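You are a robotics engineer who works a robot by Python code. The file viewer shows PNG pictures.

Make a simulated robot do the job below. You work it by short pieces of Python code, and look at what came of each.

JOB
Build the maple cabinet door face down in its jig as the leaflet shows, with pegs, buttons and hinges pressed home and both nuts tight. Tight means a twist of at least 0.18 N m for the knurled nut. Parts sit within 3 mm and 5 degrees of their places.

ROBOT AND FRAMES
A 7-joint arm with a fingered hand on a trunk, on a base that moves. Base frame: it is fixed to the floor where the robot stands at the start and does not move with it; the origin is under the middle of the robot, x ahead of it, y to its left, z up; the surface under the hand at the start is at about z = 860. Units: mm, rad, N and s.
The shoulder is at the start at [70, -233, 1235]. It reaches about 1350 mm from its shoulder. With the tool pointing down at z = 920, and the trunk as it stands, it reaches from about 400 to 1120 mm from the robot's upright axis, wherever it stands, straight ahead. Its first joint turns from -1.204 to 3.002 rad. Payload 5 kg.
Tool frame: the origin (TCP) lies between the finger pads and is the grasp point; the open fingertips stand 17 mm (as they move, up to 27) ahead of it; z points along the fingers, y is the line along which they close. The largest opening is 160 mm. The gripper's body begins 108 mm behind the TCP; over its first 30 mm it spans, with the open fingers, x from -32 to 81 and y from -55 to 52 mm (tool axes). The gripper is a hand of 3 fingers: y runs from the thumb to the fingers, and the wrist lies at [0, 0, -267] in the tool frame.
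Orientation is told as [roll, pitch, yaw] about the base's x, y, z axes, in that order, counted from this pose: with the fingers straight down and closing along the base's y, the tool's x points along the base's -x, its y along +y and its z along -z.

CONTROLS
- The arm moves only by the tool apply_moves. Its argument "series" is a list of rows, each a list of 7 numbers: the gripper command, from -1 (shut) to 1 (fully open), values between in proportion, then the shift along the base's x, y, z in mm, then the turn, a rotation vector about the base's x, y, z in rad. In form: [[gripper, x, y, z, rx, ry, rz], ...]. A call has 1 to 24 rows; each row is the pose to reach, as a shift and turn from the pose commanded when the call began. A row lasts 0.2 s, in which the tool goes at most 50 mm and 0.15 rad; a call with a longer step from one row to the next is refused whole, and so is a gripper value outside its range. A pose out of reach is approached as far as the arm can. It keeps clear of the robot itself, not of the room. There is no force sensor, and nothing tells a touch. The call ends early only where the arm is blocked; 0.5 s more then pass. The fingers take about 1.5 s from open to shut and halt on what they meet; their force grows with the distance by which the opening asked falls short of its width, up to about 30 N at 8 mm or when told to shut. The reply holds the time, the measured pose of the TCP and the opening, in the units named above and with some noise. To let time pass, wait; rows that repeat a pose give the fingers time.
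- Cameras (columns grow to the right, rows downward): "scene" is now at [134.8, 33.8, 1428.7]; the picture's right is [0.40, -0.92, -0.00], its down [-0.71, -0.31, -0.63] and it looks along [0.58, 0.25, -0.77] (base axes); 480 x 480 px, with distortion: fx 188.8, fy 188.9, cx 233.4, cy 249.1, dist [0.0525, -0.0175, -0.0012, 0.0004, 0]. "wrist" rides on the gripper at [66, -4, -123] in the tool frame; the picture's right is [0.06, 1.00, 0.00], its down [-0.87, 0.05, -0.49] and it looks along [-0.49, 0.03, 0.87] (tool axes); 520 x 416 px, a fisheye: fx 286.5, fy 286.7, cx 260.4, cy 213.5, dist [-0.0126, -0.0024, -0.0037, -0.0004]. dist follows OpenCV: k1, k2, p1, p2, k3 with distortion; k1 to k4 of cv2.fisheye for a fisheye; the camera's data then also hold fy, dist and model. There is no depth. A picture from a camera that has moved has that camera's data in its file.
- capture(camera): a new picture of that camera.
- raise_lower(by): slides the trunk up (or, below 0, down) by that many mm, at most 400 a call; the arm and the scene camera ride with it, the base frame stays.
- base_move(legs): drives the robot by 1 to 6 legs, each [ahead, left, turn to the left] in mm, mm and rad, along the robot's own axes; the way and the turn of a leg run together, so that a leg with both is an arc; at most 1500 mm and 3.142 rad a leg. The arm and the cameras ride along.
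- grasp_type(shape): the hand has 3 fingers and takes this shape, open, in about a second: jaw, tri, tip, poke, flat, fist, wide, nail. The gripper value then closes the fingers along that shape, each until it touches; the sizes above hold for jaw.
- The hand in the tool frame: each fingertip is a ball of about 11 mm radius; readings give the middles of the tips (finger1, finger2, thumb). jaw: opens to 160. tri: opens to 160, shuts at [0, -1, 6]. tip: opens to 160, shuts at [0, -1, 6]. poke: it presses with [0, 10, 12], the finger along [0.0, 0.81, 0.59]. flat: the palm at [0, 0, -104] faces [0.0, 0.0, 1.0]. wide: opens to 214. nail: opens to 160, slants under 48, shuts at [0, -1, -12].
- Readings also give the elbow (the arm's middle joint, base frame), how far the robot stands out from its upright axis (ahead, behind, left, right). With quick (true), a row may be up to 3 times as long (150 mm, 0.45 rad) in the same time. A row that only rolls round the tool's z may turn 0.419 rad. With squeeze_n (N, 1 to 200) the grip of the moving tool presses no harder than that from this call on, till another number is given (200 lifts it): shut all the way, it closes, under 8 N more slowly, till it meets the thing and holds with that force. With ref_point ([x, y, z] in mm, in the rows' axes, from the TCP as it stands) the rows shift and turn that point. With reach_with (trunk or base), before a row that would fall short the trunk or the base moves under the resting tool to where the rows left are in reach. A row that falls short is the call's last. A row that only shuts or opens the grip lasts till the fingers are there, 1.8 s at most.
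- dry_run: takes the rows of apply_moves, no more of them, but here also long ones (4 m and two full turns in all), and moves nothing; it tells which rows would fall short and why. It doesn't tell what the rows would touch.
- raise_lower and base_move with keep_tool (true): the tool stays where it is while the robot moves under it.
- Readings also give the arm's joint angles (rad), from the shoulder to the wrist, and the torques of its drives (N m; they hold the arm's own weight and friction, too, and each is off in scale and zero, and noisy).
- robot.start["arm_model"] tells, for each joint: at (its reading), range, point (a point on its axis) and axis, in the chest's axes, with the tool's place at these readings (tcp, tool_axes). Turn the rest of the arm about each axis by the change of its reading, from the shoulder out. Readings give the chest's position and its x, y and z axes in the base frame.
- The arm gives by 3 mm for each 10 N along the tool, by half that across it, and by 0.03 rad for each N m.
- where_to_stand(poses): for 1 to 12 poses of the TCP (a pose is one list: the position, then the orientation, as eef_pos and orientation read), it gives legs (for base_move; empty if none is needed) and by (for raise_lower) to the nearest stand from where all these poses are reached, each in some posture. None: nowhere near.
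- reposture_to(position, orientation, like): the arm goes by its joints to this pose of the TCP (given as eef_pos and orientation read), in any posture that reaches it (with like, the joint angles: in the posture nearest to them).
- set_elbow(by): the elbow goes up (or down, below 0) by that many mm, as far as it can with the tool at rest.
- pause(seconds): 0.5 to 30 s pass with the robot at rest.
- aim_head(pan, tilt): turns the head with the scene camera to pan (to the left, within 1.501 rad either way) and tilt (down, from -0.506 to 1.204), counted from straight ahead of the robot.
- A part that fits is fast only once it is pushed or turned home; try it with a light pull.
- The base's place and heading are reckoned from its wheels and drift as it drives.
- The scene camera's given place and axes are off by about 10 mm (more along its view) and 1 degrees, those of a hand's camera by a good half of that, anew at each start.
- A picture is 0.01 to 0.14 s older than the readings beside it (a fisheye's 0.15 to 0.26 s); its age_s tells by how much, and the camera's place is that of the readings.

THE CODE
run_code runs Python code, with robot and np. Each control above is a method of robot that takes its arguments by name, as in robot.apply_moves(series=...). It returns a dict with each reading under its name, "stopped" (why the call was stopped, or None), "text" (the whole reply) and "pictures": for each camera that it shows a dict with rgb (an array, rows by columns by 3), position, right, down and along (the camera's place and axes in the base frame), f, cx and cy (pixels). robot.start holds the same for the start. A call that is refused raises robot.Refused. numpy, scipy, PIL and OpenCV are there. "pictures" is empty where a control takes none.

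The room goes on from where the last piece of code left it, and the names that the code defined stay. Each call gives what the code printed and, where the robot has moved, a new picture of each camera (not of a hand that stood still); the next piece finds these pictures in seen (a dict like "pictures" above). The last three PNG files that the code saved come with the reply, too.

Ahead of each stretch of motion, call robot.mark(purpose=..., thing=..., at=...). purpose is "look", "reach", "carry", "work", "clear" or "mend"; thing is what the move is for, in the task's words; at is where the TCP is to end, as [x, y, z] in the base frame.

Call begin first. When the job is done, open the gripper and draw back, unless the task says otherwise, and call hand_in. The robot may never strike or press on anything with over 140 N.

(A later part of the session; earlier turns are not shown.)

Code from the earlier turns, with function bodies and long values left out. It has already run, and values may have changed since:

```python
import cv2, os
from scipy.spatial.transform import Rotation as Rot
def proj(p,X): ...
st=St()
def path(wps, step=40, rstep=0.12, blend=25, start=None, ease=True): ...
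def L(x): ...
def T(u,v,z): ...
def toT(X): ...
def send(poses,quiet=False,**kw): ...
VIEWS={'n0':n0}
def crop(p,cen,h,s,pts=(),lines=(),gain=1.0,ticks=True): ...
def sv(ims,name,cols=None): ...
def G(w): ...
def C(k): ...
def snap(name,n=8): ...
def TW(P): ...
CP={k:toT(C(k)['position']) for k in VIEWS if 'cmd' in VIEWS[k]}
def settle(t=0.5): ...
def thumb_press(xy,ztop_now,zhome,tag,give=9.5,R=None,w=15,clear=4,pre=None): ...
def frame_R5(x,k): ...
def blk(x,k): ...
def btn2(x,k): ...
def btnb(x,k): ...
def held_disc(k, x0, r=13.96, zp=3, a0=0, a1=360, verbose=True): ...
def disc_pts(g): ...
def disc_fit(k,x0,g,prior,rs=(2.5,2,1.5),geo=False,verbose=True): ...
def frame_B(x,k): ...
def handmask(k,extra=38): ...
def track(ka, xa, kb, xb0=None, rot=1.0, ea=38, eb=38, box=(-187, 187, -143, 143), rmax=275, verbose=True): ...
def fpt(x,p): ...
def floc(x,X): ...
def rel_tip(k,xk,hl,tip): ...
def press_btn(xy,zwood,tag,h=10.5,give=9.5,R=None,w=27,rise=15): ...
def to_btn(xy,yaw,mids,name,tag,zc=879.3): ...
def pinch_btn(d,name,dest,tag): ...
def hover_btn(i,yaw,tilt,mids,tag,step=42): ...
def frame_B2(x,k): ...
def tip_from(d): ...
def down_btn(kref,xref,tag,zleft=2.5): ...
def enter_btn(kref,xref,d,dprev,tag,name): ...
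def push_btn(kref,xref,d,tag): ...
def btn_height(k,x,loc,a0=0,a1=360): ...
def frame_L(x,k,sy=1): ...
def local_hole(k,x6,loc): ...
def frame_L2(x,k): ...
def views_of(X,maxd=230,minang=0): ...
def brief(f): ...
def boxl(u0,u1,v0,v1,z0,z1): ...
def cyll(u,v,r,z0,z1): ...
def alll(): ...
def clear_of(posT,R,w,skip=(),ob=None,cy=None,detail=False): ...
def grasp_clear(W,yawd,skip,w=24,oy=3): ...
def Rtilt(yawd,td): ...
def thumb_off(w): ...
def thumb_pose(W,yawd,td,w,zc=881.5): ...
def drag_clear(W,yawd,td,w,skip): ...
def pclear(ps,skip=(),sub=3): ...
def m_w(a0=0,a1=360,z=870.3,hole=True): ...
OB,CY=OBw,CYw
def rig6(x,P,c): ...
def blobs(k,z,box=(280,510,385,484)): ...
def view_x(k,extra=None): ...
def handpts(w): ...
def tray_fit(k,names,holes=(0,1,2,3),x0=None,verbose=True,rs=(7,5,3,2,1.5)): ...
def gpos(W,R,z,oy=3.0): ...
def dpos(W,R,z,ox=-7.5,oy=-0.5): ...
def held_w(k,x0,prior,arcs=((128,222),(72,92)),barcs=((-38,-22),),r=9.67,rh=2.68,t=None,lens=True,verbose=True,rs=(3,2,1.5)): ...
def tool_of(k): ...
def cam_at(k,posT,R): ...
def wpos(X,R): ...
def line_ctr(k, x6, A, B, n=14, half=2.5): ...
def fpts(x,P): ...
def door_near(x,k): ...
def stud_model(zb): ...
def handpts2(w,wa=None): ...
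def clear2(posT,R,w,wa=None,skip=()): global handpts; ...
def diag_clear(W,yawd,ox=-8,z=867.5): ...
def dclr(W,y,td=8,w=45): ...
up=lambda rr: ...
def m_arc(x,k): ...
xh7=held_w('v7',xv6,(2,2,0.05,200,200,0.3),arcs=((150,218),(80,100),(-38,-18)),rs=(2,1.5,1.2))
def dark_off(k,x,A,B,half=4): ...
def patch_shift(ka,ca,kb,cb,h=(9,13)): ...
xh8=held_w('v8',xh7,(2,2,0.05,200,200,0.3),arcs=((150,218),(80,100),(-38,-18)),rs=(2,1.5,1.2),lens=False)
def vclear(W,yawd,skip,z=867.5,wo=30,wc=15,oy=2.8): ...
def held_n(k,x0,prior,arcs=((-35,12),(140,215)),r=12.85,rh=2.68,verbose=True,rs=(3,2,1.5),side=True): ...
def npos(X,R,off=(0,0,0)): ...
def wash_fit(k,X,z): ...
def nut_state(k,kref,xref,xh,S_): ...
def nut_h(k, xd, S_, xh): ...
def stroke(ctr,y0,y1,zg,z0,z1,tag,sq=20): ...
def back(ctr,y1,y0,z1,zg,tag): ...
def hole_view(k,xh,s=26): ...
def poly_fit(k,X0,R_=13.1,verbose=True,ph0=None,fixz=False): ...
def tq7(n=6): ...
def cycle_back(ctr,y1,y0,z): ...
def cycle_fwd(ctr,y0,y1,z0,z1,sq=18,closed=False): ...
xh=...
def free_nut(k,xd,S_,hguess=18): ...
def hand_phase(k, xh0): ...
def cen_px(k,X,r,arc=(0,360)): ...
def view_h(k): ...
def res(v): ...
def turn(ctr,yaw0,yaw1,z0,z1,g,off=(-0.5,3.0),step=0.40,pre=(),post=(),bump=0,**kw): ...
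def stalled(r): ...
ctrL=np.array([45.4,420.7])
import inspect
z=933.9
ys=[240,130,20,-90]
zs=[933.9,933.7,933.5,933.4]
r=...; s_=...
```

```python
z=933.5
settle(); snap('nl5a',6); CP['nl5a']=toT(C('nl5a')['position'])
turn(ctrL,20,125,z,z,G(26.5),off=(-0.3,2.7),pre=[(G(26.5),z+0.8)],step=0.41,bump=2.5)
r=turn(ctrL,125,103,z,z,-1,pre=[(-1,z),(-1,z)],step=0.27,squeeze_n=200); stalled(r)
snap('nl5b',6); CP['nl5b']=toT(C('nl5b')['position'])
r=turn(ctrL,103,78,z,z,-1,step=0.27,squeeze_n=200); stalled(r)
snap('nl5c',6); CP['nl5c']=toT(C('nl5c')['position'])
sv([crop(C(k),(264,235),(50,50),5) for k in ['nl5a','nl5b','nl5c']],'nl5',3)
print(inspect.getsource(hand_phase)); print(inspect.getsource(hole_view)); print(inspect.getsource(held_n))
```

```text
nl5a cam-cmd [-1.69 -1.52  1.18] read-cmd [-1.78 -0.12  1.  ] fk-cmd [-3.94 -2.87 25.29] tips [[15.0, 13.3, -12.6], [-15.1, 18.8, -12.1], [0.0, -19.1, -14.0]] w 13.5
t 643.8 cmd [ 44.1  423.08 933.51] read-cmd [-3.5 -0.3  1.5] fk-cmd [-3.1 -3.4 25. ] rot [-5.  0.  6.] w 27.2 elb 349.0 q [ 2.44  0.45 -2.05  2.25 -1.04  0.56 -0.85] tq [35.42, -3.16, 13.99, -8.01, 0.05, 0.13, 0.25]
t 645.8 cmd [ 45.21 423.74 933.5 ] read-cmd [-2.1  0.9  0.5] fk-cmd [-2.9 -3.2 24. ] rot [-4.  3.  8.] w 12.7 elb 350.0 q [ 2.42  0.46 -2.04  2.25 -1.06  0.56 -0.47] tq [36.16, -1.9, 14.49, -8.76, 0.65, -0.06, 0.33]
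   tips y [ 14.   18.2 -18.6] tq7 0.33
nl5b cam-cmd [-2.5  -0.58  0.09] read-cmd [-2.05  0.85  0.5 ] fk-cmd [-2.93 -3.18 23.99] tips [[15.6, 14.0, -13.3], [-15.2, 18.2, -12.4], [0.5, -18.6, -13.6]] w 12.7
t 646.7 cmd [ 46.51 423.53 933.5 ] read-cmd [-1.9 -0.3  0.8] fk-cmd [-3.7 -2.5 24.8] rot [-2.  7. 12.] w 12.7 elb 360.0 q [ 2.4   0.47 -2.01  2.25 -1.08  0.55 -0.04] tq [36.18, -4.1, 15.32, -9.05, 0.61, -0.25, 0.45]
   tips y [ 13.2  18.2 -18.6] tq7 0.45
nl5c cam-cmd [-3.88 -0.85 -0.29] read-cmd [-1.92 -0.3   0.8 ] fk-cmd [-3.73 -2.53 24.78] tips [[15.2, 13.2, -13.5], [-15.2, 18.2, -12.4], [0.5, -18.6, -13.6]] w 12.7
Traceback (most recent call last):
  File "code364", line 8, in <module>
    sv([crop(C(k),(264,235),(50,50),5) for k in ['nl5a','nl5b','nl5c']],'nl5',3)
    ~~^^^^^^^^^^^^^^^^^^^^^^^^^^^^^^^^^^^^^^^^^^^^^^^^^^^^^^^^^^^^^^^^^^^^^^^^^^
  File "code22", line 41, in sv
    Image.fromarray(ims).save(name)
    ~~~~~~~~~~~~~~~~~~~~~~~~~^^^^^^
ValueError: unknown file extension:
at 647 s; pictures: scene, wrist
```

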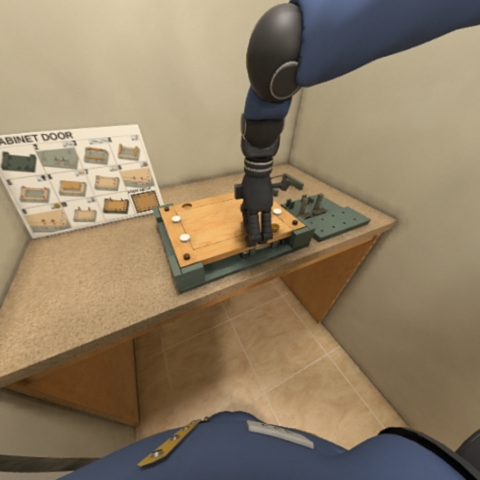

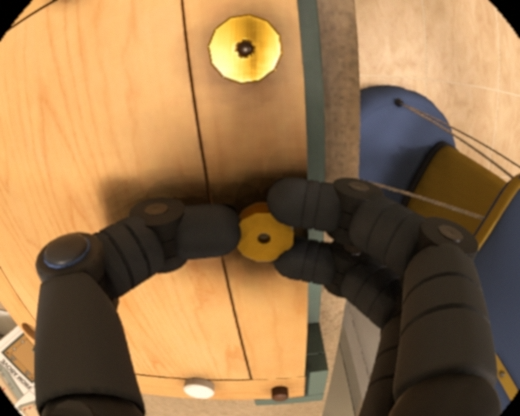

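```python
sv([crop(C(k),(264,235),(50,50),5,gain=1.4) for k in ['nl5a','nl5b','nl5c']],'nl5.png',3)
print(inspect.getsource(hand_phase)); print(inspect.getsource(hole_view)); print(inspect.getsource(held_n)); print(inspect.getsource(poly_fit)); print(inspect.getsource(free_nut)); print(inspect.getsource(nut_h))
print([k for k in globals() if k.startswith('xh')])
```

```text
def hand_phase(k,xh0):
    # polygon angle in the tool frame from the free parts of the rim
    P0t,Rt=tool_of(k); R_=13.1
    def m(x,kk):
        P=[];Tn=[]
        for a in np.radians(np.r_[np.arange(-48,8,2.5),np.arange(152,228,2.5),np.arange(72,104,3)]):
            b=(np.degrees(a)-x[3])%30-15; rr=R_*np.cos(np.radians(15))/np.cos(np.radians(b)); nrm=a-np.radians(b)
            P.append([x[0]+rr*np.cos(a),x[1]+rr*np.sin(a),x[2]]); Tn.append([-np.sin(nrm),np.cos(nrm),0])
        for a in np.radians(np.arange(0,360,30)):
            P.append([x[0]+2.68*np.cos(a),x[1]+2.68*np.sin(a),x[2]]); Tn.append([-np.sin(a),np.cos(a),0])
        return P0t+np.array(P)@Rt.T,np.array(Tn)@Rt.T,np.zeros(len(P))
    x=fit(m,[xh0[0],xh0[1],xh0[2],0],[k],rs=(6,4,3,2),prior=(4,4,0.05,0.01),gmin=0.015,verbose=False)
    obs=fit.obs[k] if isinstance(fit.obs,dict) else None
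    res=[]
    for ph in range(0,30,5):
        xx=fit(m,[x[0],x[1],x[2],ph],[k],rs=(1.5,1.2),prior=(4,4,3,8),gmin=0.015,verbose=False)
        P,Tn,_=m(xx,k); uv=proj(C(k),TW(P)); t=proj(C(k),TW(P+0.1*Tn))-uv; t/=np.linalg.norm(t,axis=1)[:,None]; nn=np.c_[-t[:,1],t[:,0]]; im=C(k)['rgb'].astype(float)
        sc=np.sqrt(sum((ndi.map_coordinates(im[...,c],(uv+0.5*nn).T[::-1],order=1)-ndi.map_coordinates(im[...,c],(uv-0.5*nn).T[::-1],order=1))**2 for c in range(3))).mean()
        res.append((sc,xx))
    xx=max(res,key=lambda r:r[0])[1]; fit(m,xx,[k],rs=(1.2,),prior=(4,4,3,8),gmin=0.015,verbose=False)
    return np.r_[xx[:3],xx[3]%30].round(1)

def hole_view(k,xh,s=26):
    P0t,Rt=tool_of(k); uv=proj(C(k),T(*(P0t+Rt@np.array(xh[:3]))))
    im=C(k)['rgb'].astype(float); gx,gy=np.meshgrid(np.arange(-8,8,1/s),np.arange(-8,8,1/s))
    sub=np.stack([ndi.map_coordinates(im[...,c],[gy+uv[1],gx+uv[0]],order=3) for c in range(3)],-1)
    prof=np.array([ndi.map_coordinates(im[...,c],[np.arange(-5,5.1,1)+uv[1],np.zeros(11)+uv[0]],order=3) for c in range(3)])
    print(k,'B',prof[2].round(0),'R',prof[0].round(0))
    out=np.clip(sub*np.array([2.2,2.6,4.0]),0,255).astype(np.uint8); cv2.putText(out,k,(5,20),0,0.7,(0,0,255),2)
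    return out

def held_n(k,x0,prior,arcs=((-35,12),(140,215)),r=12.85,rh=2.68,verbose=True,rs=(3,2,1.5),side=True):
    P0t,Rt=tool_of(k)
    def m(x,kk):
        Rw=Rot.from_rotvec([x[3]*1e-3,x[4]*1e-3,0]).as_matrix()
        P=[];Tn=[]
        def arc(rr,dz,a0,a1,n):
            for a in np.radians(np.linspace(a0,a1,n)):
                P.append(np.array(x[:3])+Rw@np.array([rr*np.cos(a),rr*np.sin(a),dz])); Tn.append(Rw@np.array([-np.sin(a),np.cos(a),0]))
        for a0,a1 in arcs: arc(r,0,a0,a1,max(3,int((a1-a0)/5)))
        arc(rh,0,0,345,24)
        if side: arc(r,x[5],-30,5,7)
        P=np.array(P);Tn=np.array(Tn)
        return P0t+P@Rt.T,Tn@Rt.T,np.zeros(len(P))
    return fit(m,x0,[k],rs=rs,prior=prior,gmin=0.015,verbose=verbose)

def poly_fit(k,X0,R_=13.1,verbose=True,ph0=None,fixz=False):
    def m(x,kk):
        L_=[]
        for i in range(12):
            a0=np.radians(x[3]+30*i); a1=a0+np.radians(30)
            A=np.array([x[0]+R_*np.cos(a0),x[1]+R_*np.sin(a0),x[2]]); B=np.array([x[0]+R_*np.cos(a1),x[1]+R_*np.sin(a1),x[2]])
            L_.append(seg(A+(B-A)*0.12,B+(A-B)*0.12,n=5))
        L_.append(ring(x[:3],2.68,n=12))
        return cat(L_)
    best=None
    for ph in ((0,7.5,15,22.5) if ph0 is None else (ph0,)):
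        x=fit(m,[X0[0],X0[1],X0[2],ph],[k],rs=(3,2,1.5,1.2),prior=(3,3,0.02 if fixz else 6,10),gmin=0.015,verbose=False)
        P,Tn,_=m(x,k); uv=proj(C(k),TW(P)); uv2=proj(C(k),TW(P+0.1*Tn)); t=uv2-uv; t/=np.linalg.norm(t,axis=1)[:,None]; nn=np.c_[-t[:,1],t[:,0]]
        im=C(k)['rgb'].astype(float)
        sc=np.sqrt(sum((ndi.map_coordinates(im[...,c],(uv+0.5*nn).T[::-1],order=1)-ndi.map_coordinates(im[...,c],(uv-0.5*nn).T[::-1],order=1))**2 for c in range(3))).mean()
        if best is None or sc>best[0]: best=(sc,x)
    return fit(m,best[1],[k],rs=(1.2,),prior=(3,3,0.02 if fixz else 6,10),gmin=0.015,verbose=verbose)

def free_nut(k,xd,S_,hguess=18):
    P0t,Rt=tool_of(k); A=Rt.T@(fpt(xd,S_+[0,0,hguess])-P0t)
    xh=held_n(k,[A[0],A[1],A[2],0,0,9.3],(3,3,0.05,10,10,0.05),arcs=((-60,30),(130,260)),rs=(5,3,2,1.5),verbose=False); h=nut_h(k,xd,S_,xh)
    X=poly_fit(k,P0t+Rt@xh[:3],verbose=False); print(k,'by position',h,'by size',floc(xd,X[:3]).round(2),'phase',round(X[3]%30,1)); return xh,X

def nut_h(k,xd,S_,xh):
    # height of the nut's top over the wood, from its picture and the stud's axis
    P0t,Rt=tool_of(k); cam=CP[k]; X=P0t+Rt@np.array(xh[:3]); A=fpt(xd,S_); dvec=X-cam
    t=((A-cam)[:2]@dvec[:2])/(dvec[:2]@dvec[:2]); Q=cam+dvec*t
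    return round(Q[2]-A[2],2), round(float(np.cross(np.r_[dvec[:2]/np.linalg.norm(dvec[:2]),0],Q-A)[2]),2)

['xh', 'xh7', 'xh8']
at 647 s; pictures: nl5.png
```

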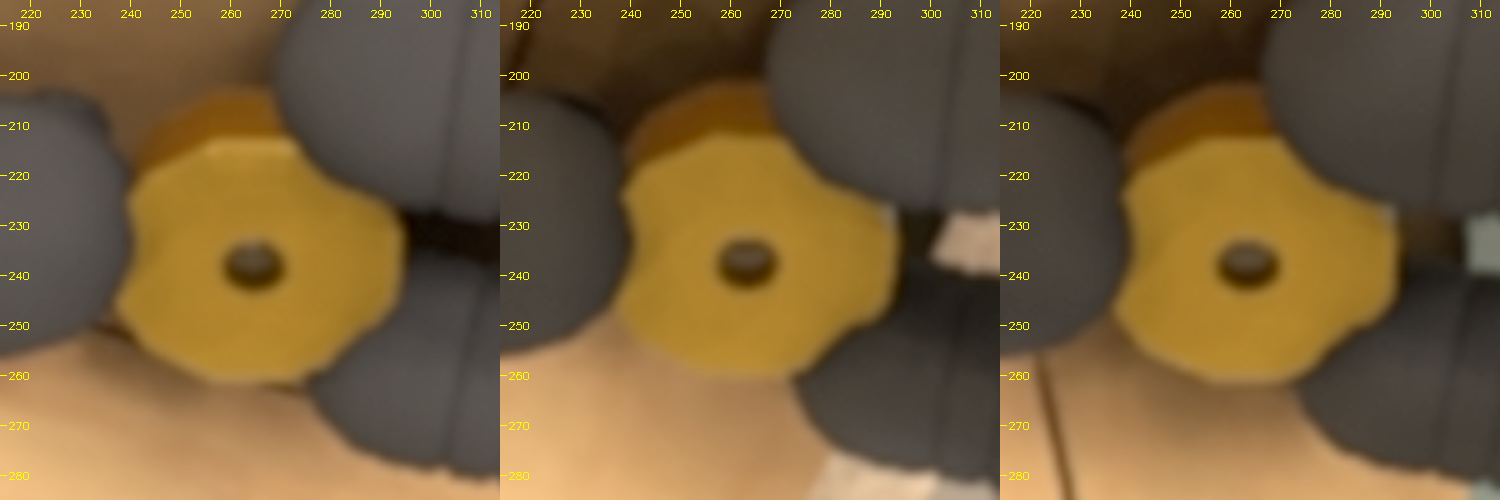

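```python
print(xh,xh7,xh8)
for k in ['nl5a','nl5b','nl5c']:
    print(k,hand_phase(k,xh))
sv([hole_view(k,hand_phase(k,xh)) for k in ['nl5a','nl5b','nl5c']],'nl5h.png',3)
print([k for k in CP][-30:])
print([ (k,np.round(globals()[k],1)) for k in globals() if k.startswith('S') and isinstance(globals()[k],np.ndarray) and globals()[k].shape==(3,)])
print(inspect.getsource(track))
```

```text
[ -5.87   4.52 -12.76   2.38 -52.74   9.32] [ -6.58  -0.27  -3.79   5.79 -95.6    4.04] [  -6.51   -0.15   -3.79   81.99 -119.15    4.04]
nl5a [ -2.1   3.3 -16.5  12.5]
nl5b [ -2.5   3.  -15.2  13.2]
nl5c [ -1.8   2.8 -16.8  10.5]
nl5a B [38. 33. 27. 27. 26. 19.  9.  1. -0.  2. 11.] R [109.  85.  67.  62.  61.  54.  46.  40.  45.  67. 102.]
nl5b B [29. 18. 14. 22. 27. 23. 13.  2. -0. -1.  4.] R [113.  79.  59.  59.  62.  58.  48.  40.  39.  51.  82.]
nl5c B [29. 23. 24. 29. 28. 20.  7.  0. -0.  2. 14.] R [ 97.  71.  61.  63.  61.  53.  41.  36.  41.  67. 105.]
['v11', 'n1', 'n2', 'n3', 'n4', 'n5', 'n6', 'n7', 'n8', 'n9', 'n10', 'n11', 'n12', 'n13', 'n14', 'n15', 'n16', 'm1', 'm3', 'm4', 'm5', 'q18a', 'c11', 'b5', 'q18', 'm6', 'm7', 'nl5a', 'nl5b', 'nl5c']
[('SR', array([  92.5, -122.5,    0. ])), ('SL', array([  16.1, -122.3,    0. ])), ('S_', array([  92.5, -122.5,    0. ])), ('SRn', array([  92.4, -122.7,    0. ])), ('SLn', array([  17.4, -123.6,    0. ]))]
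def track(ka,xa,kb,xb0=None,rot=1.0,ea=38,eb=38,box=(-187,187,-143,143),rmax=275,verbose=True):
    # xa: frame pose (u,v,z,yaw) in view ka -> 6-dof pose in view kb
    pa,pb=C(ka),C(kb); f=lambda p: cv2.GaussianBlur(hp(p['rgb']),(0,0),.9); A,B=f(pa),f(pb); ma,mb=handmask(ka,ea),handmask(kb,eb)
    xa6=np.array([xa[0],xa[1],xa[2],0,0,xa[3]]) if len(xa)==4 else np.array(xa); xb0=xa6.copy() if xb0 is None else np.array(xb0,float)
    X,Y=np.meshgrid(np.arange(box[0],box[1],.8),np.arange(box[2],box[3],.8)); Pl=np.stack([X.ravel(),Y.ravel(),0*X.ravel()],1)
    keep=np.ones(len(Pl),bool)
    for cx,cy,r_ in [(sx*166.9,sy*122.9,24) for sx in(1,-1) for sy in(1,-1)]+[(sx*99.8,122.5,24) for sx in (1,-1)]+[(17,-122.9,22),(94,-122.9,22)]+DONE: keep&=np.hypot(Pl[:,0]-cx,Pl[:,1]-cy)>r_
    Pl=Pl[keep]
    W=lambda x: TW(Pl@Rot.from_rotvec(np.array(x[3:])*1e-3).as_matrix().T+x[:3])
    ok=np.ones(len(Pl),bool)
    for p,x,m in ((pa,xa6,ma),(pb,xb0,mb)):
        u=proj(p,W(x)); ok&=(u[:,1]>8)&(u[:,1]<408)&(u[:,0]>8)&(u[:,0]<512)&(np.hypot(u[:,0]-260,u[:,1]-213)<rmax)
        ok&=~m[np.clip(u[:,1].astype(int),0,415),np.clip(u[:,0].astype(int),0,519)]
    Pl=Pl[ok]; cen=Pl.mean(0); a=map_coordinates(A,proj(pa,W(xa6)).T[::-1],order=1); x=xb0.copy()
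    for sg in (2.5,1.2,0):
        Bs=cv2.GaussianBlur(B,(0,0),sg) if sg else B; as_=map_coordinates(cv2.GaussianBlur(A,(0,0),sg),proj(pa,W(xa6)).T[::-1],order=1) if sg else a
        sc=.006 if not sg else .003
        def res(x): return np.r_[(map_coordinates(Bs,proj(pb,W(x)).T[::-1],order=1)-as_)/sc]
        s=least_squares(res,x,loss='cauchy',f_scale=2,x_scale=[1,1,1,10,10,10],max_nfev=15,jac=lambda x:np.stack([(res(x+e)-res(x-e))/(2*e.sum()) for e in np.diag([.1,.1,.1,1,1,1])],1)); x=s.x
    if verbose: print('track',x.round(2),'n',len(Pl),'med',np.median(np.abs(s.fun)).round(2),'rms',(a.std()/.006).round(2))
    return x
at 647 s; pictures: nl5h.png
```

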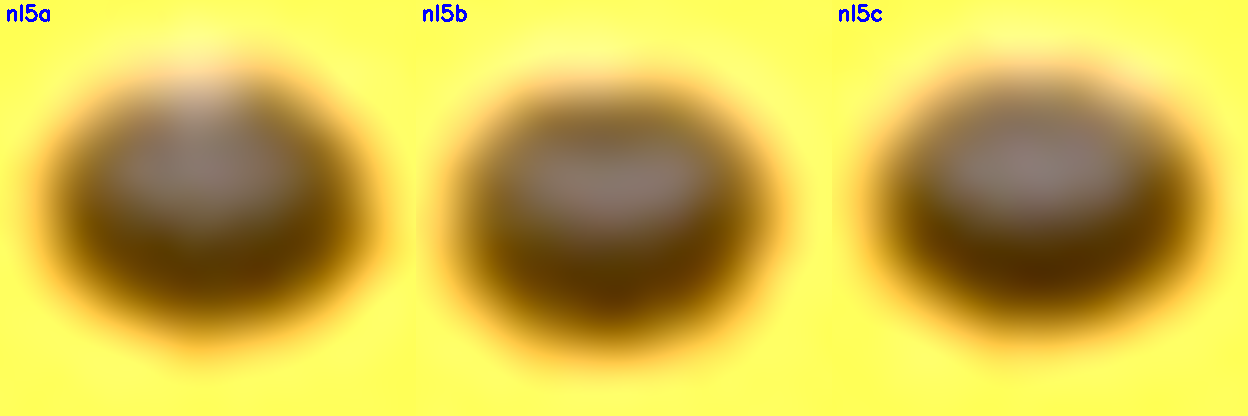

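```python
r=turn(ctrL,78,58,z,z,-1,step=0.27,squeeze_n=200); stalled(r)
snap('nl5d',6); CP['nl5d']=toT(C('nl5d')['position'])
print(hand_phase('nl5d',np.array([-2.1,3,-16.3])))
sv([crop(C(k),(264,235),(50,50),5,gain=1.4) for k in ['nl5b','nl5c','nl5d']],'nl5.png',3)
```

```text
t 647.6 cmd [ 47.41 422.98 933.5 ] read-cmd [-3.1 -0.4  1.1] fk-cmd [-3.4 -4.2 24.7] rot [-0.  5.  4.] w 12.3 elb 362.0 q [ 2.39  0.48 -2.    2.25 -1.1   0.55  0.3 ] tq [37.57, -6.14, 16.98, -10.65, 1.49, -1.13, 0.19]
   tips y [ 10.6  19.4 -17.4] tq7 0.19
nl5d cam-cmd [-2.74 -0.36 -0.73] read-cmd [-3.06 -0.41  1.1 ] fk-cmd [-3.36 -4.21 24.7 ] tips [[15.3, 10.6, -13.1], [-14.9, 19.4, -11.3], [0.6, -17.4, -14.2]] w 12.3
[ -2.7   2.9 -16.4   4.2]
at 648 s; pictures: scene, wrist, nl5.png
```

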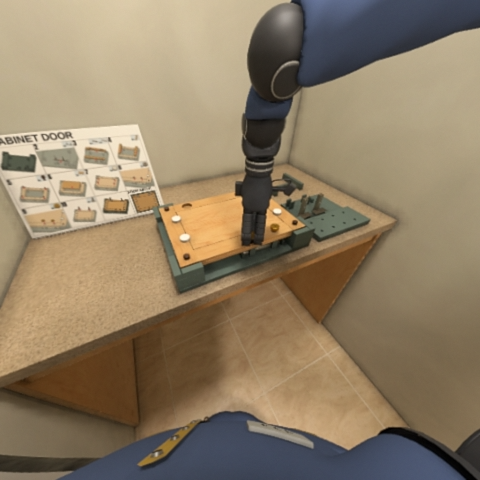

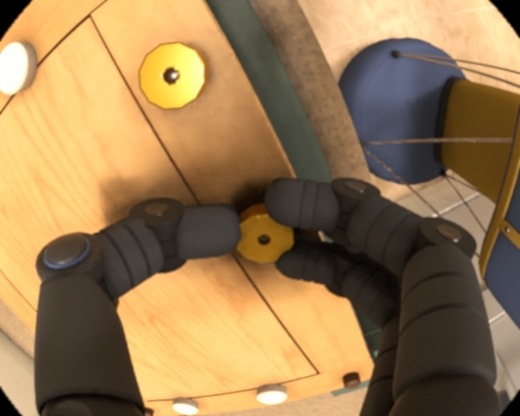

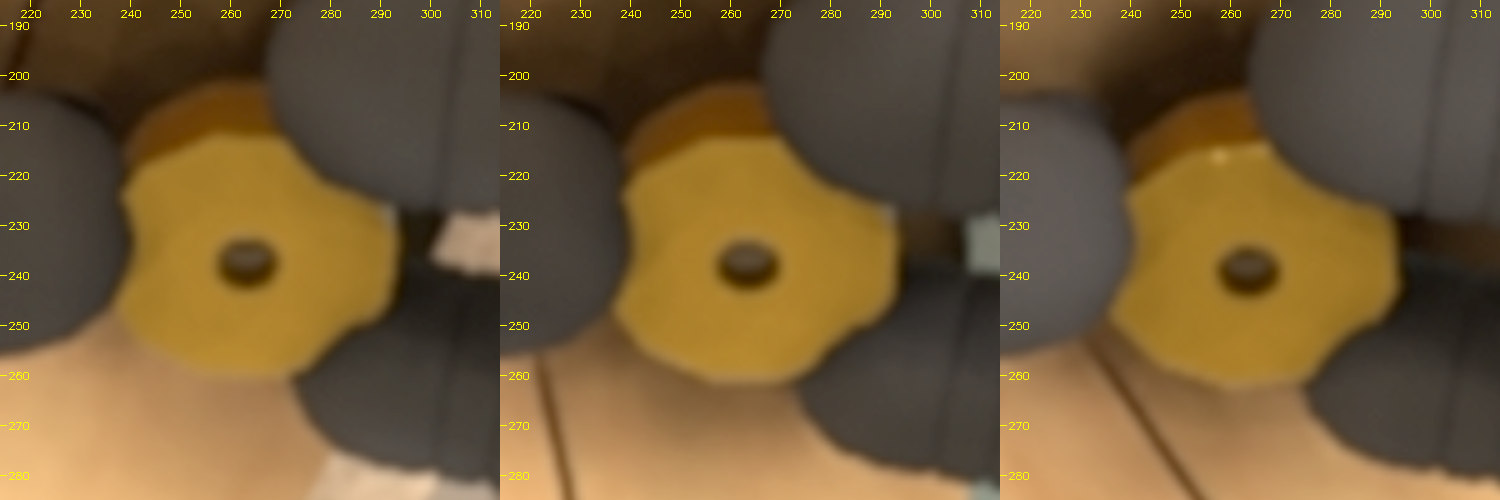

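```python
r=turn(ctrL,58,38,z,z,-1,step=0.27,squeeze_n=200); stalled(r)
snap('nl5e',6); CP['nl5e']=toT(C('nl5e')['position'])
print(hand_phase('nl5e',np.array([-2.5,3,-16.3])))
sv([crop(C(k),(264,235),(50,50),5,gain=1.4) for k in ['nl5c','nl5d','nl5e']],'nl5.png',3)
```

```text
t 648.5 cmd [ 48.07 422.15 933.5 ] read-cmd [-1.  -2.3  0.8] fk-cmd [-4.  -4.6 24.8] rot [ 2. -2.  3.] w 11.5 elb 368.0 q [ 2.38  0.48 -1.98  2.25 -1.12  0.55  0.66] tq [37.81, -3.96, 17.79, -11.51, 2.26, -1.37, 0.27]
   tips y [  9.3  20.2 -17.4] tq7 0.27
nl5e cam-cmd [-2.63 -2.55  0.18] read-cmd [-0.95 -2.26  0.8 ] fk-cmd [-3.96 -4.59 24.84] tips [[15.0, 9.3, -13.8], [-14.9, 20.2, -11.5], [0.6, -17.4, -14.2]] w 11.5
[ -4.4   3.5 -15.9  15.6]
at 648 s; pictures: scene, wrist, nl5.png
```

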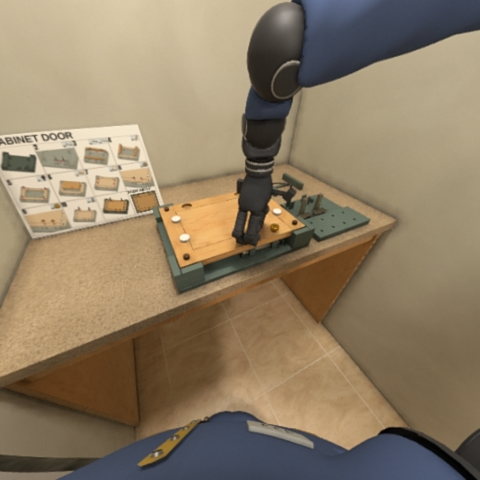

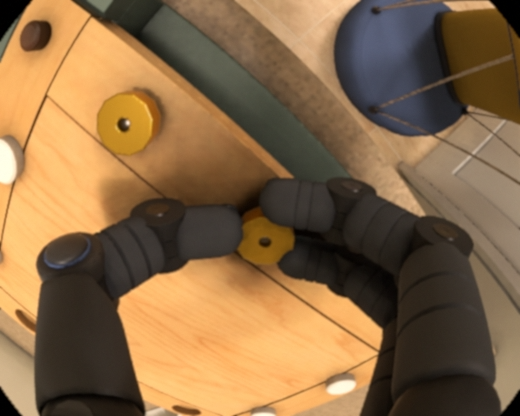

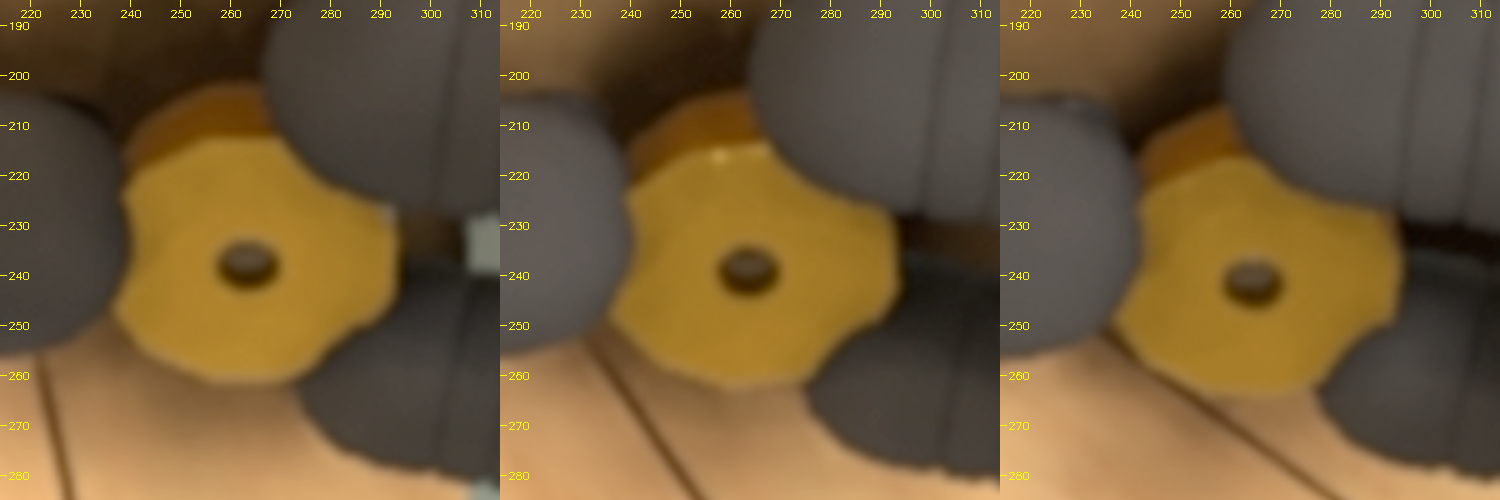

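```python
def tqs(n=10):
    Q=[];O=[]
    for i in range(n):
        r=robot.pause(seconds=0.5); Q.append(r['joint torques']); O.append(r['orientation'])
    Q=np.array(Q);O=np.array(O); print('q7',Q[:,6],'mean',Q.mean(0).round(3),'sd',Q.std(0).round(3)); print('yaw',O[:,2],O[:,2].mean().round(4), r['fingertips'], r['joint angles']); return Q,O
Qa,Oa=tqs(10)
```

```text
q7 [0.44 0.49 0.47 0.47 0.49 0.43 0.5  0.48 0.45 0.46] mean [ 37.87  -5.32  17.84 -10.87   2.27  -0.98   0.47] sd [0.2  0.27 0.13 0.1  0.1  0.04 0.02]
yaw [1.01 1.01 1.01 1.01 1.01 1.01 1.01 1.01 1.01 1.01] 1.014 [[14.4, 11.3, -12.8], [-14.6, 19.2, -11.6], [0.6, -17.4, -14.2]] [2.381, 0.483, -1.977, 2.251, -1.119, 0.546, 0.651]
at 654 s; pictures: scene, wrist
```

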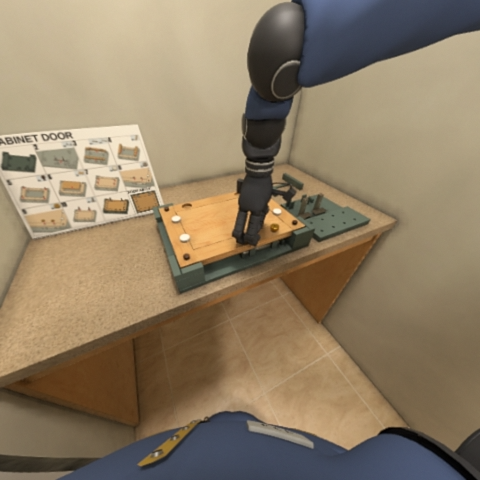

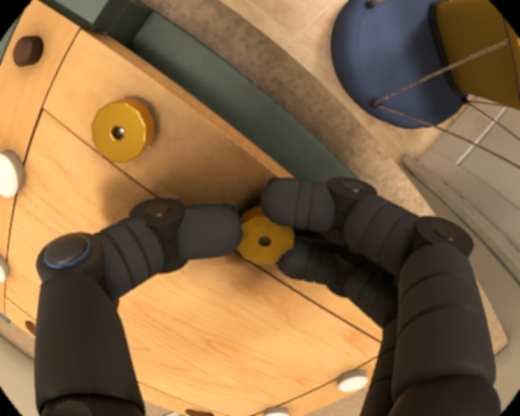

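```python
Xh=np.array([358,515,890.])
print(OB); print(CY)
ims=[]
for k in ['b1','b5','c10','d10','e10','h2','h4','h12','q18','v1','m1']:
    uv=proj(C(k),T(*Xh)); cam=toT(C(k)['position']); print(k,cam.round(0),uv.round(0),np.linalg.norm(cam-Xh).round(0))
    im=crop(C(k),uv,(100,80),2.4,gain=1.5); cv2.putText(im,k,(30,40),0,0.9,(255,0,0),2); ims.append(im)
sv(ims+[ims[0]*0],'hv.png',4)
```

```text
{'block': (280, 509, 382, 484.5, 866.3, 881), 'plate2': (367, 421, 495, 521, 877.5, 880), 'arm2': (386, 402, 516, 532, 880, 938), 'plate1': (297, 352, 495, 521, 877.5, 880), 'arm1': (317, 332, 517, 531, 880, 940), 'side1': (379, 402, 580, 586.5, 867.0, 896), 'side2': (379, 402, 601, 608, 867.0, 896), 'stop': (422, 428, 580, 609, 867.0, 888)}
{'cup2': (394, 517, 17.3, 866.3, 878), 'cup1': (324, 517, 17.3, 866.3, 878), 'nut2': (472, 609.8, 13, 867.0, 879.3)}
b1 [ 387.  455. 1017.] [398.  27.] 143.0
b5 [ 391.  455. 1036.] [381.  24.] 161.0
c10 [347. 487. 998.] [340.  68.] 112.0
d10 [275. 399. 998.] [236. 330.] 179.0
e10 [385. 396. 998.] [220. 306.] 163.0
h2 [ 417.  600. 1002.] [418. 216.] 153.0
h4 [ 417.  600. 1024.] [401. 197.] 169.0
h12 [ 349.  536. 1043.] [237.  31.] 155.0
q18 [ 503.  448. 1048.] [ 62. 191.] 225.0
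v1 [ 427.  629. 1018.] [101. 274.] 185.0
m1 [501. 671. 995.] [186. 375.] 237.0
at 654 s; pictures: hv.png
```

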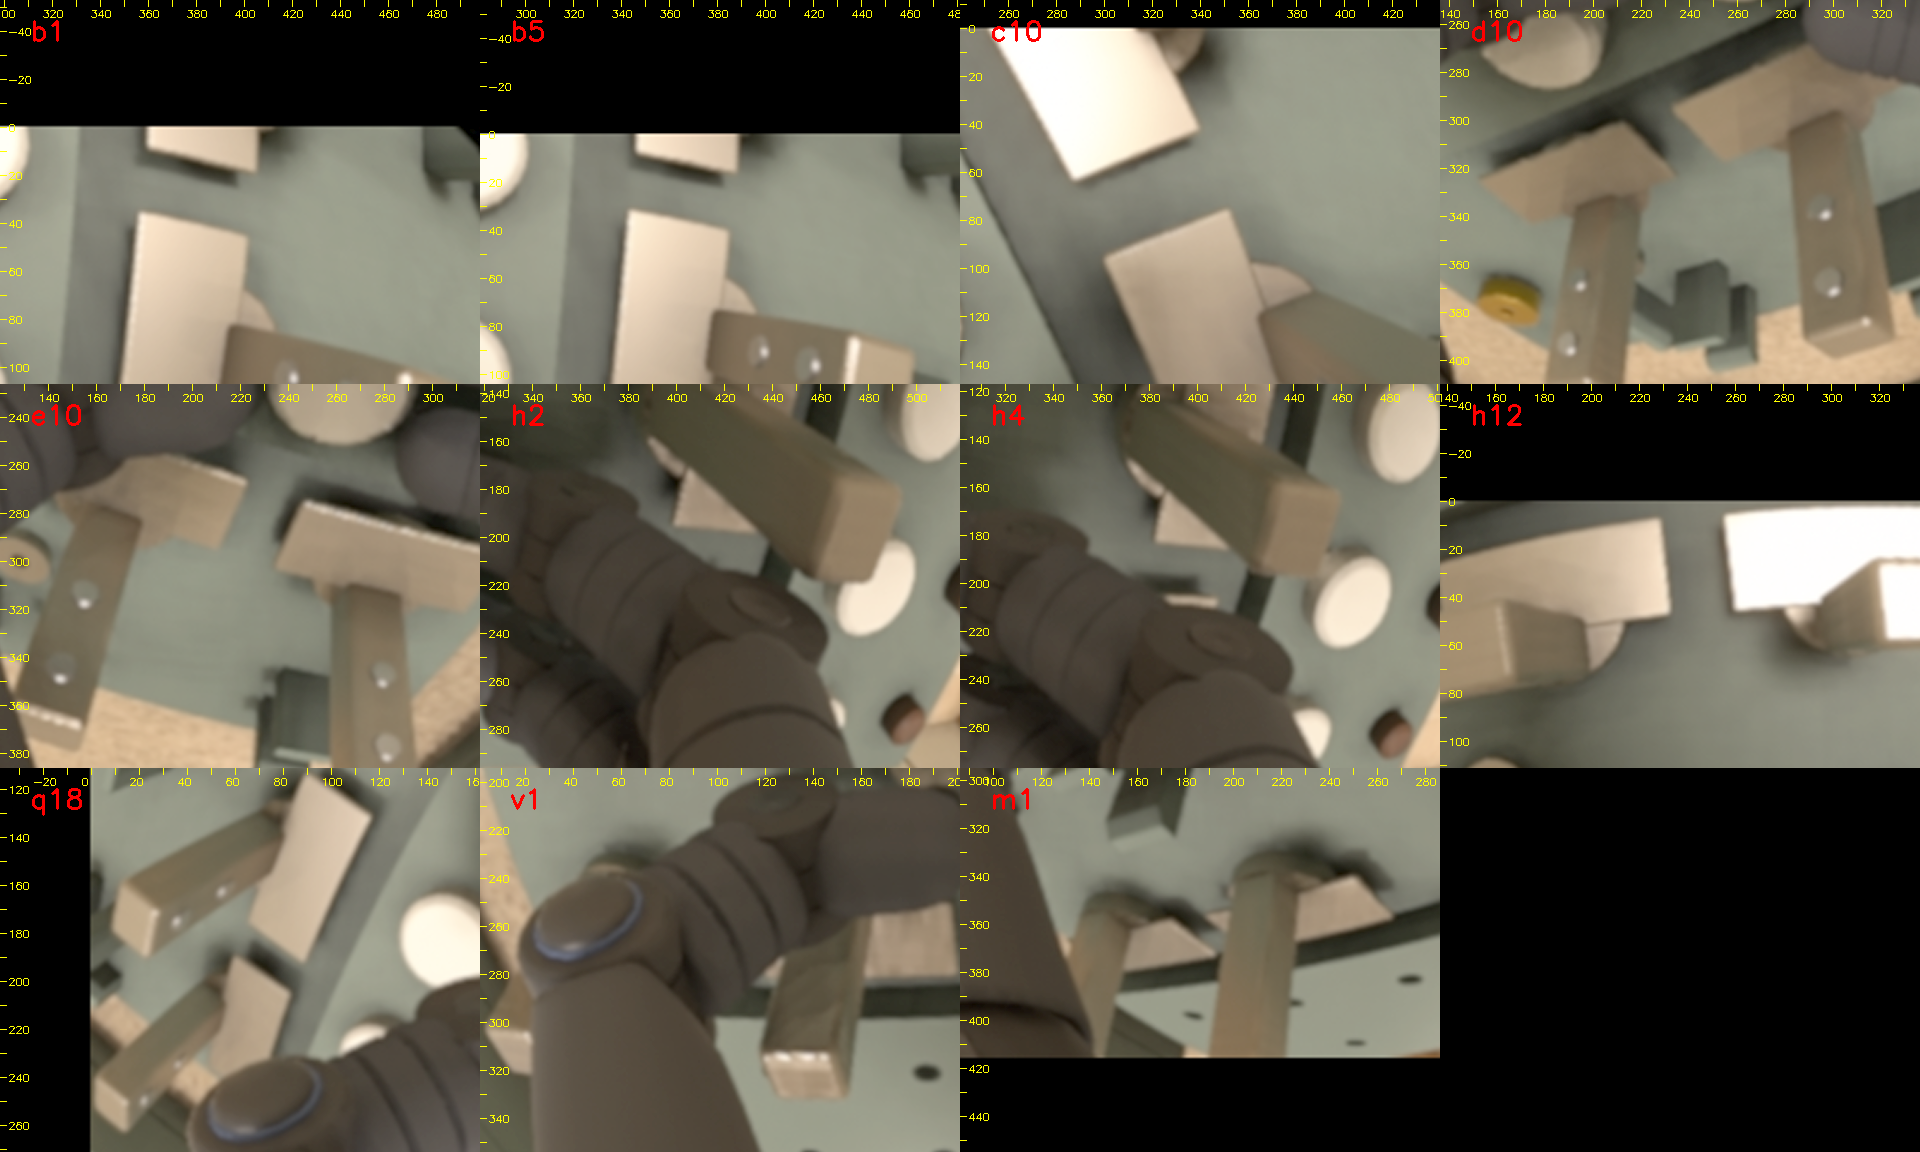

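```python
import os
fs=sorted([f for f in os.listdir('.') if f.endswith('.png')],key=lambda f:os.path.getmtime(f))
print(os.getcwd(),len(fs)); print(fs[:120])
print(list(VIEWS)[:400])
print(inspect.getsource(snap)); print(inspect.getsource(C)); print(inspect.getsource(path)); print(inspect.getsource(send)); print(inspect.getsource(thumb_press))
```

```text
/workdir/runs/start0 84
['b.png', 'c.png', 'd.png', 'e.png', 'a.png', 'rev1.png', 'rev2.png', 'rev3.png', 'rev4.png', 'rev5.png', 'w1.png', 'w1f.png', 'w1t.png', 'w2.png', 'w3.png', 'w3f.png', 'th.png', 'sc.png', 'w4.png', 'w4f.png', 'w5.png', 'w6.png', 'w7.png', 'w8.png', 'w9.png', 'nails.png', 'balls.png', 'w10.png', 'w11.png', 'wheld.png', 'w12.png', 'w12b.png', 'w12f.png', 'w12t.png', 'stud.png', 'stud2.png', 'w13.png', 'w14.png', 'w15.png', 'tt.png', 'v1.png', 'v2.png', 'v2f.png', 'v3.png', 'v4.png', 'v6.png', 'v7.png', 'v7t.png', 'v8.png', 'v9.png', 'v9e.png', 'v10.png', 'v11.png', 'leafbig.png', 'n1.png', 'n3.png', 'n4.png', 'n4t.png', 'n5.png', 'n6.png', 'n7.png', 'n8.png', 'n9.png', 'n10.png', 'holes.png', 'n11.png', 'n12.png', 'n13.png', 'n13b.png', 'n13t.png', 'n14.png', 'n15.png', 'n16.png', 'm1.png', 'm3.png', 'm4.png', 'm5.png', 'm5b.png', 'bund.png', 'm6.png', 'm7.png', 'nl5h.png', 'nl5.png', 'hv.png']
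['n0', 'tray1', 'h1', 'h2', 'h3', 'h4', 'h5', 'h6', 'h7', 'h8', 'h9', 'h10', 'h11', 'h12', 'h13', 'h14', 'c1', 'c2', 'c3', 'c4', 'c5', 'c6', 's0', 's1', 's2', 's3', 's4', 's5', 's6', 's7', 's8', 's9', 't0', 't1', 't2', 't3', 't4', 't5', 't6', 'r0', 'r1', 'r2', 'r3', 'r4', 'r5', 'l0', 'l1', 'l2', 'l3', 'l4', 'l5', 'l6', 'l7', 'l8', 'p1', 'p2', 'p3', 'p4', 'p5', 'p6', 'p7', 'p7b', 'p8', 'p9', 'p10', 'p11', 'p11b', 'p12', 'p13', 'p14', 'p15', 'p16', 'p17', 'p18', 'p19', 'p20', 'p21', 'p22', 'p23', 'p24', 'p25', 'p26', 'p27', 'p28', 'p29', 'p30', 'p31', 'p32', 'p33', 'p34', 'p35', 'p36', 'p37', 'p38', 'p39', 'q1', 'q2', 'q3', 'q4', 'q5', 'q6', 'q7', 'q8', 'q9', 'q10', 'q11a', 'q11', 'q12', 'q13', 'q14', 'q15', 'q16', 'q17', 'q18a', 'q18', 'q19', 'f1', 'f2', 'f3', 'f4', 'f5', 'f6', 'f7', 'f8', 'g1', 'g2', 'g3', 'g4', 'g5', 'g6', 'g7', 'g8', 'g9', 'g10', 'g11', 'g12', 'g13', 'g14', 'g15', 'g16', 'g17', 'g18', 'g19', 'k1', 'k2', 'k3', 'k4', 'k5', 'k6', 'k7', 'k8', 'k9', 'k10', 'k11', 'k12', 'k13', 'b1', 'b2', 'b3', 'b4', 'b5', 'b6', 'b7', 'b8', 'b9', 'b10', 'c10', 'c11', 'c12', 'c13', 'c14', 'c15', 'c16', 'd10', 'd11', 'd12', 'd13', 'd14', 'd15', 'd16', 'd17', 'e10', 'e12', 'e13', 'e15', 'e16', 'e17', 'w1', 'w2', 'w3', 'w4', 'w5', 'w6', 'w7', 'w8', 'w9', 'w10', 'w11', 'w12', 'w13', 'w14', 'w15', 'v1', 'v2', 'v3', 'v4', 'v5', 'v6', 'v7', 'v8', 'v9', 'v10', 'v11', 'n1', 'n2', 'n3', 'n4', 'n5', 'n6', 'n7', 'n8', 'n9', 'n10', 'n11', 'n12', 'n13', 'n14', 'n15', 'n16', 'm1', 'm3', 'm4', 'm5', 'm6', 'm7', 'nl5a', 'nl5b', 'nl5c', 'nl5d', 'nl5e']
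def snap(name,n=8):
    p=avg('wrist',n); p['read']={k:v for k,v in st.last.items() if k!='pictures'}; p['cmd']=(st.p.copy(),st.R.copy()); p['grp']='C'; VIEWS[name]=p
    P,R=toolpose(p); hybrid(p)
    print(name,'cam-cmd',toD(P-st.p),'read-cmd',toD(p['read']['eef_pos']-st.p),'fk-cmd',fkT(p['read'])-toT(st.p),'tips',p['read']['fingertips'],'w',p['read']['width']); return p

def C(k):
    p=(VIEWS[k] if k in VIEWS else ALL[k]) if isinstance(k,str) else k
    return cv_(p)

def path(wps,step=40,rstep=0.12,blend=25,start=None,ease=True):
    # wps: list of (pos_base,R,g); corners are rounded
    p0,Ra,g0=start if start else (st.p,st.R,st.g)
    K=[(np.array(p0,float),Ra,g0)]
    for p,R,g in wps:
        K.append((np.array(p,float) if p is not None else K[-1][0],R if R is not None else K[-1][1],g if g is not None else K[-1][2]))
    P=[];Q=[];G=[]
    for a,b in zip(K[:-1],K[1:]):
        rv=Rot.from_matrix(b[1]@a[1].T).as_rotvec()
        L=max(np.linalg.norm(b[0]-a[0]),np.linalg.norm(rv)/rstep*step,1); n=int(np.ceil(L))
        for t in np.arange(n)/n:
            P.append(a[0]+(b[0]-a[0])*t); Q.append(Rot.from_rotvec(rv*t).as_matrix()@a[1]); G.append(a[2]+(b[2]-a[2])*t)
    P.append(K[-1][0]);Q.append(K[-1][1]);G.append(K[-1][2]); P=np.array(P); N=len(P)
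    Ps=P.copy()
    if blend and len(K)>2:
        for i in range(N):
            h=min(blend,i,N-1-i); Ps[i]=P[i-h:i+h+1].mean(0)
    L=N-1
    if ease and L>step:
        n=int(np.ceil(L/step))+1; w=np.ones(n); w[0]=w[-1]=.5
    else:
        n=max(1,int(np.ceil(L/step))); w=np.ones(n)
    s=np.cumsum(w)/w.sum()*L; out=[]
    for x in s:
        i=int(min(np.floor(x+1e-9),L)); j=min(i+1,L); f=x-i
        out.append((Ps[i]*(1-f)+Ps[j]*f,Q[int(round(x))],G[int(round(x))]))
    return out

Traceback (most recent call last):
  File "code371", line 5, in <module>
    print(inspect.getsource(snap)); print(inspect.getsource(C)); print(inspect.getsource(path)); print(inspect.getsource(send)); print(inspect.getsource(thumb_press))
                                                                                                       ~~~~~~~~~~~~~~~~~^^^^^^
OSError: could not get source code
at 654 s; pictures: none, as the robot has not moved
```

View /workdir/runs/start0/leafbig.png

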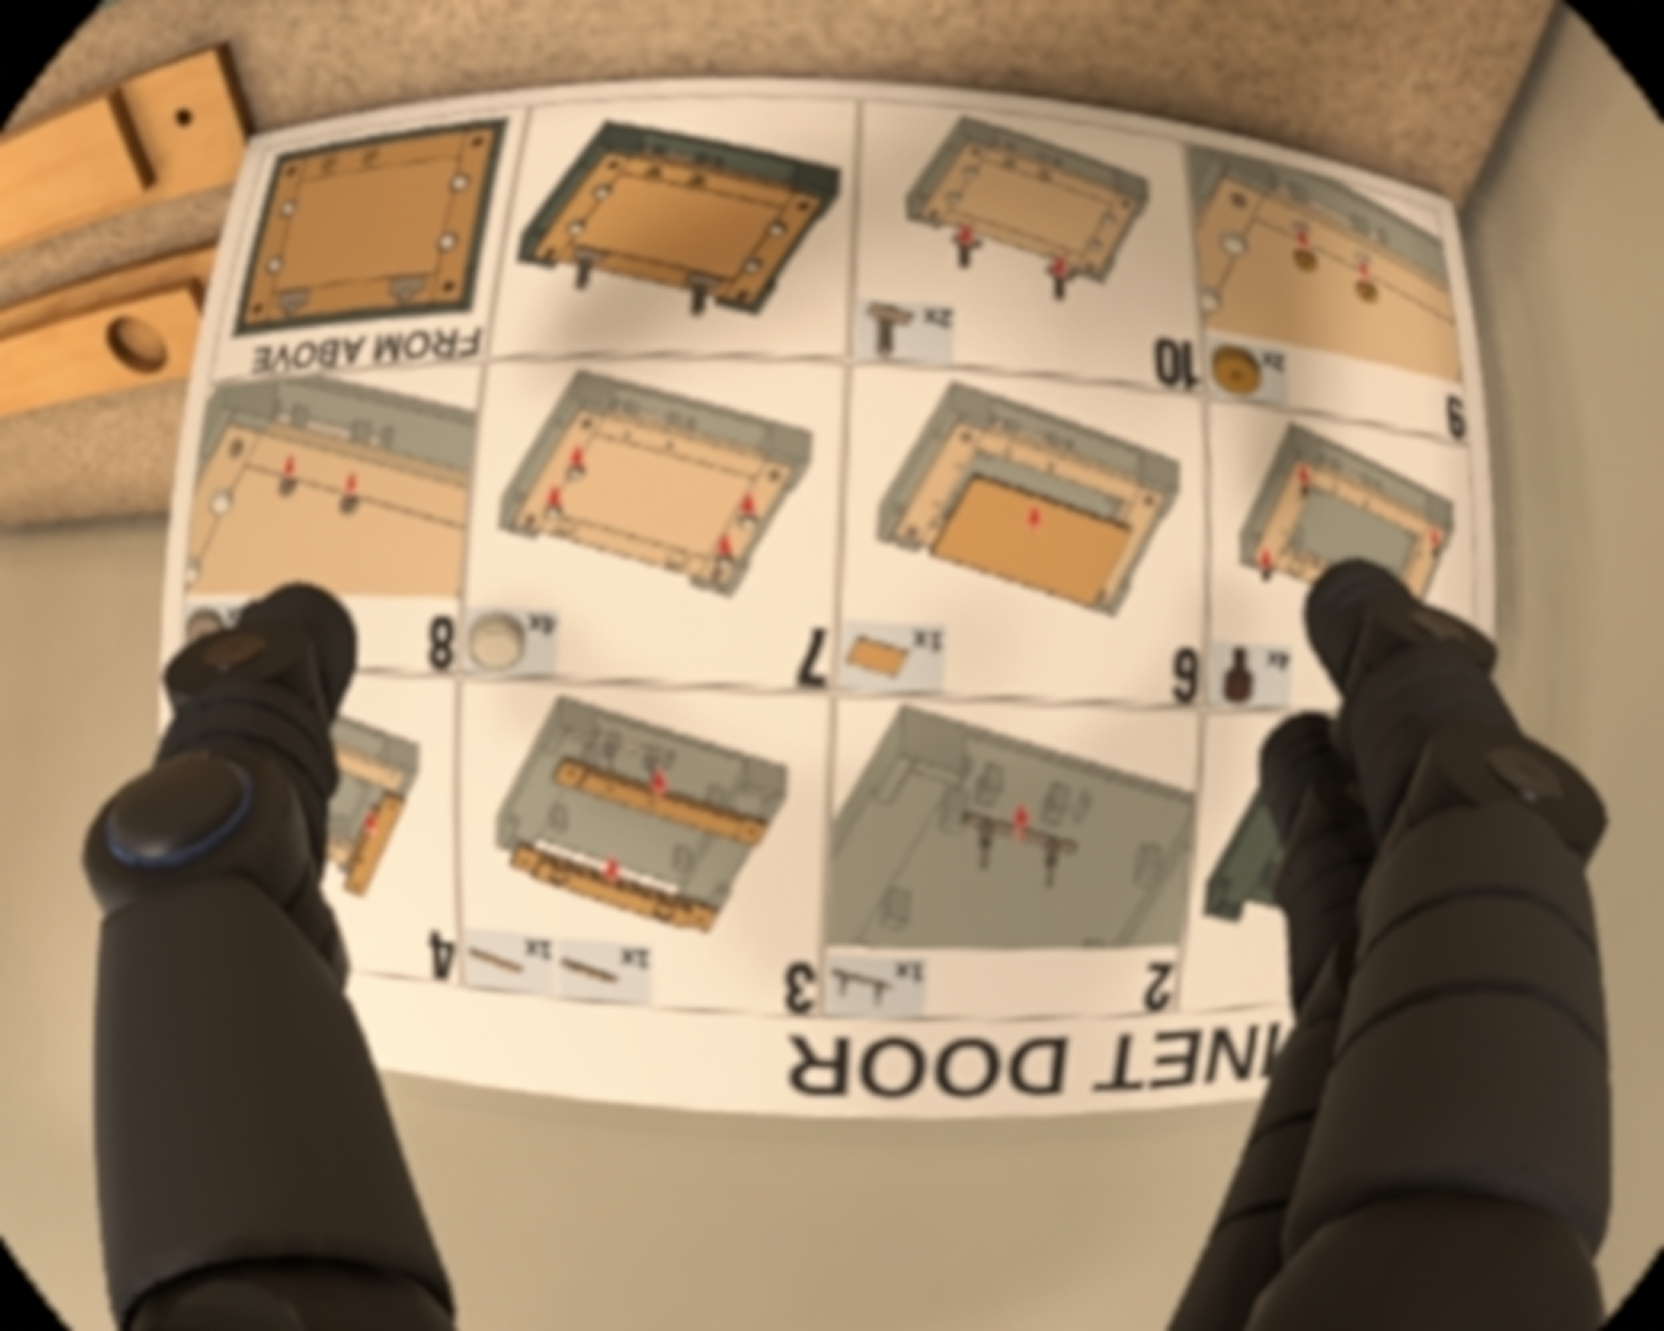

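```python
HG=dict(a=27,y0=-22,y1=4,t=2.0,r=17.2,h=11,b=7.5,ya0=0,ya1=14,za=58)
def hinge_lines(x,H=None):
    H=HG if H is None else H
    Rm=Rot.from_rotvec(np.array(x[3:6])*1e-3).as_matrix()
    Ls=[]
    def box(x0,x1,y0,y1,z0,z1):
        for z in (z0,z1): Ls.append([(x0,y0,z),(x1,y0,z),(x1,y1,z),(x0,y1,z),(x0,y0,z)])
        for xx in (x0,x1):
            for yy in (y0,y1): Ls.append([(xx,yy,z0),(xx,yy,z1)])
    box(-H['a'],H['a'],H['y0'],H['y1'],-H['t'],0); box(-H['b'],H['b'],H['ya0'],H['ya1'],0,H['za'])
    an=np.radians(np.arange(0,361,10))
    for z in (-H['t'],-H['t']-H['h']): Ls.append(np.c_[H['r']*np.cos(an),H['r']*np.sin(an),z+0*an])
    out=[]
    for l in Ls:
        l=np.array(l,float); l=np.concatenate([np.linspace(l[i],l[i+1],6) for i in range(len(l)-1)])
        out.append(TW(l@Rm.T+np.array(x[:3])))
    return out
x1=[324,517,880,0,0,0]; x2=[393.5,517,880,0,0,0]
ims=[]
for k,X in [('q18',(385,520,905)),('e10',(325,520,905)),('d10',(325,520,905)),('m1',(385,520,900)),('h12',(330,520,895)),('b5',(393,520,900))]:
    uv=proj(C(k),T(*X)); im=crop(C(k),uv,(66,66),5,gain=1.4); cv2.putText(im,k,(30,40),0,0.9,(255,0,0),2); ims.append(im)
sv(ims,'hv.png',3)
ims=[]
for k,X in [('q18',(385,520,905)),('e10',(325,520,905)),('d10',(325,520,905)),('m1',(385,520,900)),('h12',(330,520,895)),('b5',(393,520,900))]:
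    uv=proj(C(k),T(*X)); im=crop(C(k),uv,(66,66),5,gain=1.4,lines=hinge_lines(x1)+hinge_lines(x2)); cv2.putText(im,k,(30,40),0,0.9,(255,0,0),2); ims.append(im)
sv(ims,'hv2.png',3)
```

```text
at 654 s; pictures: hv.png, hv2.png
```

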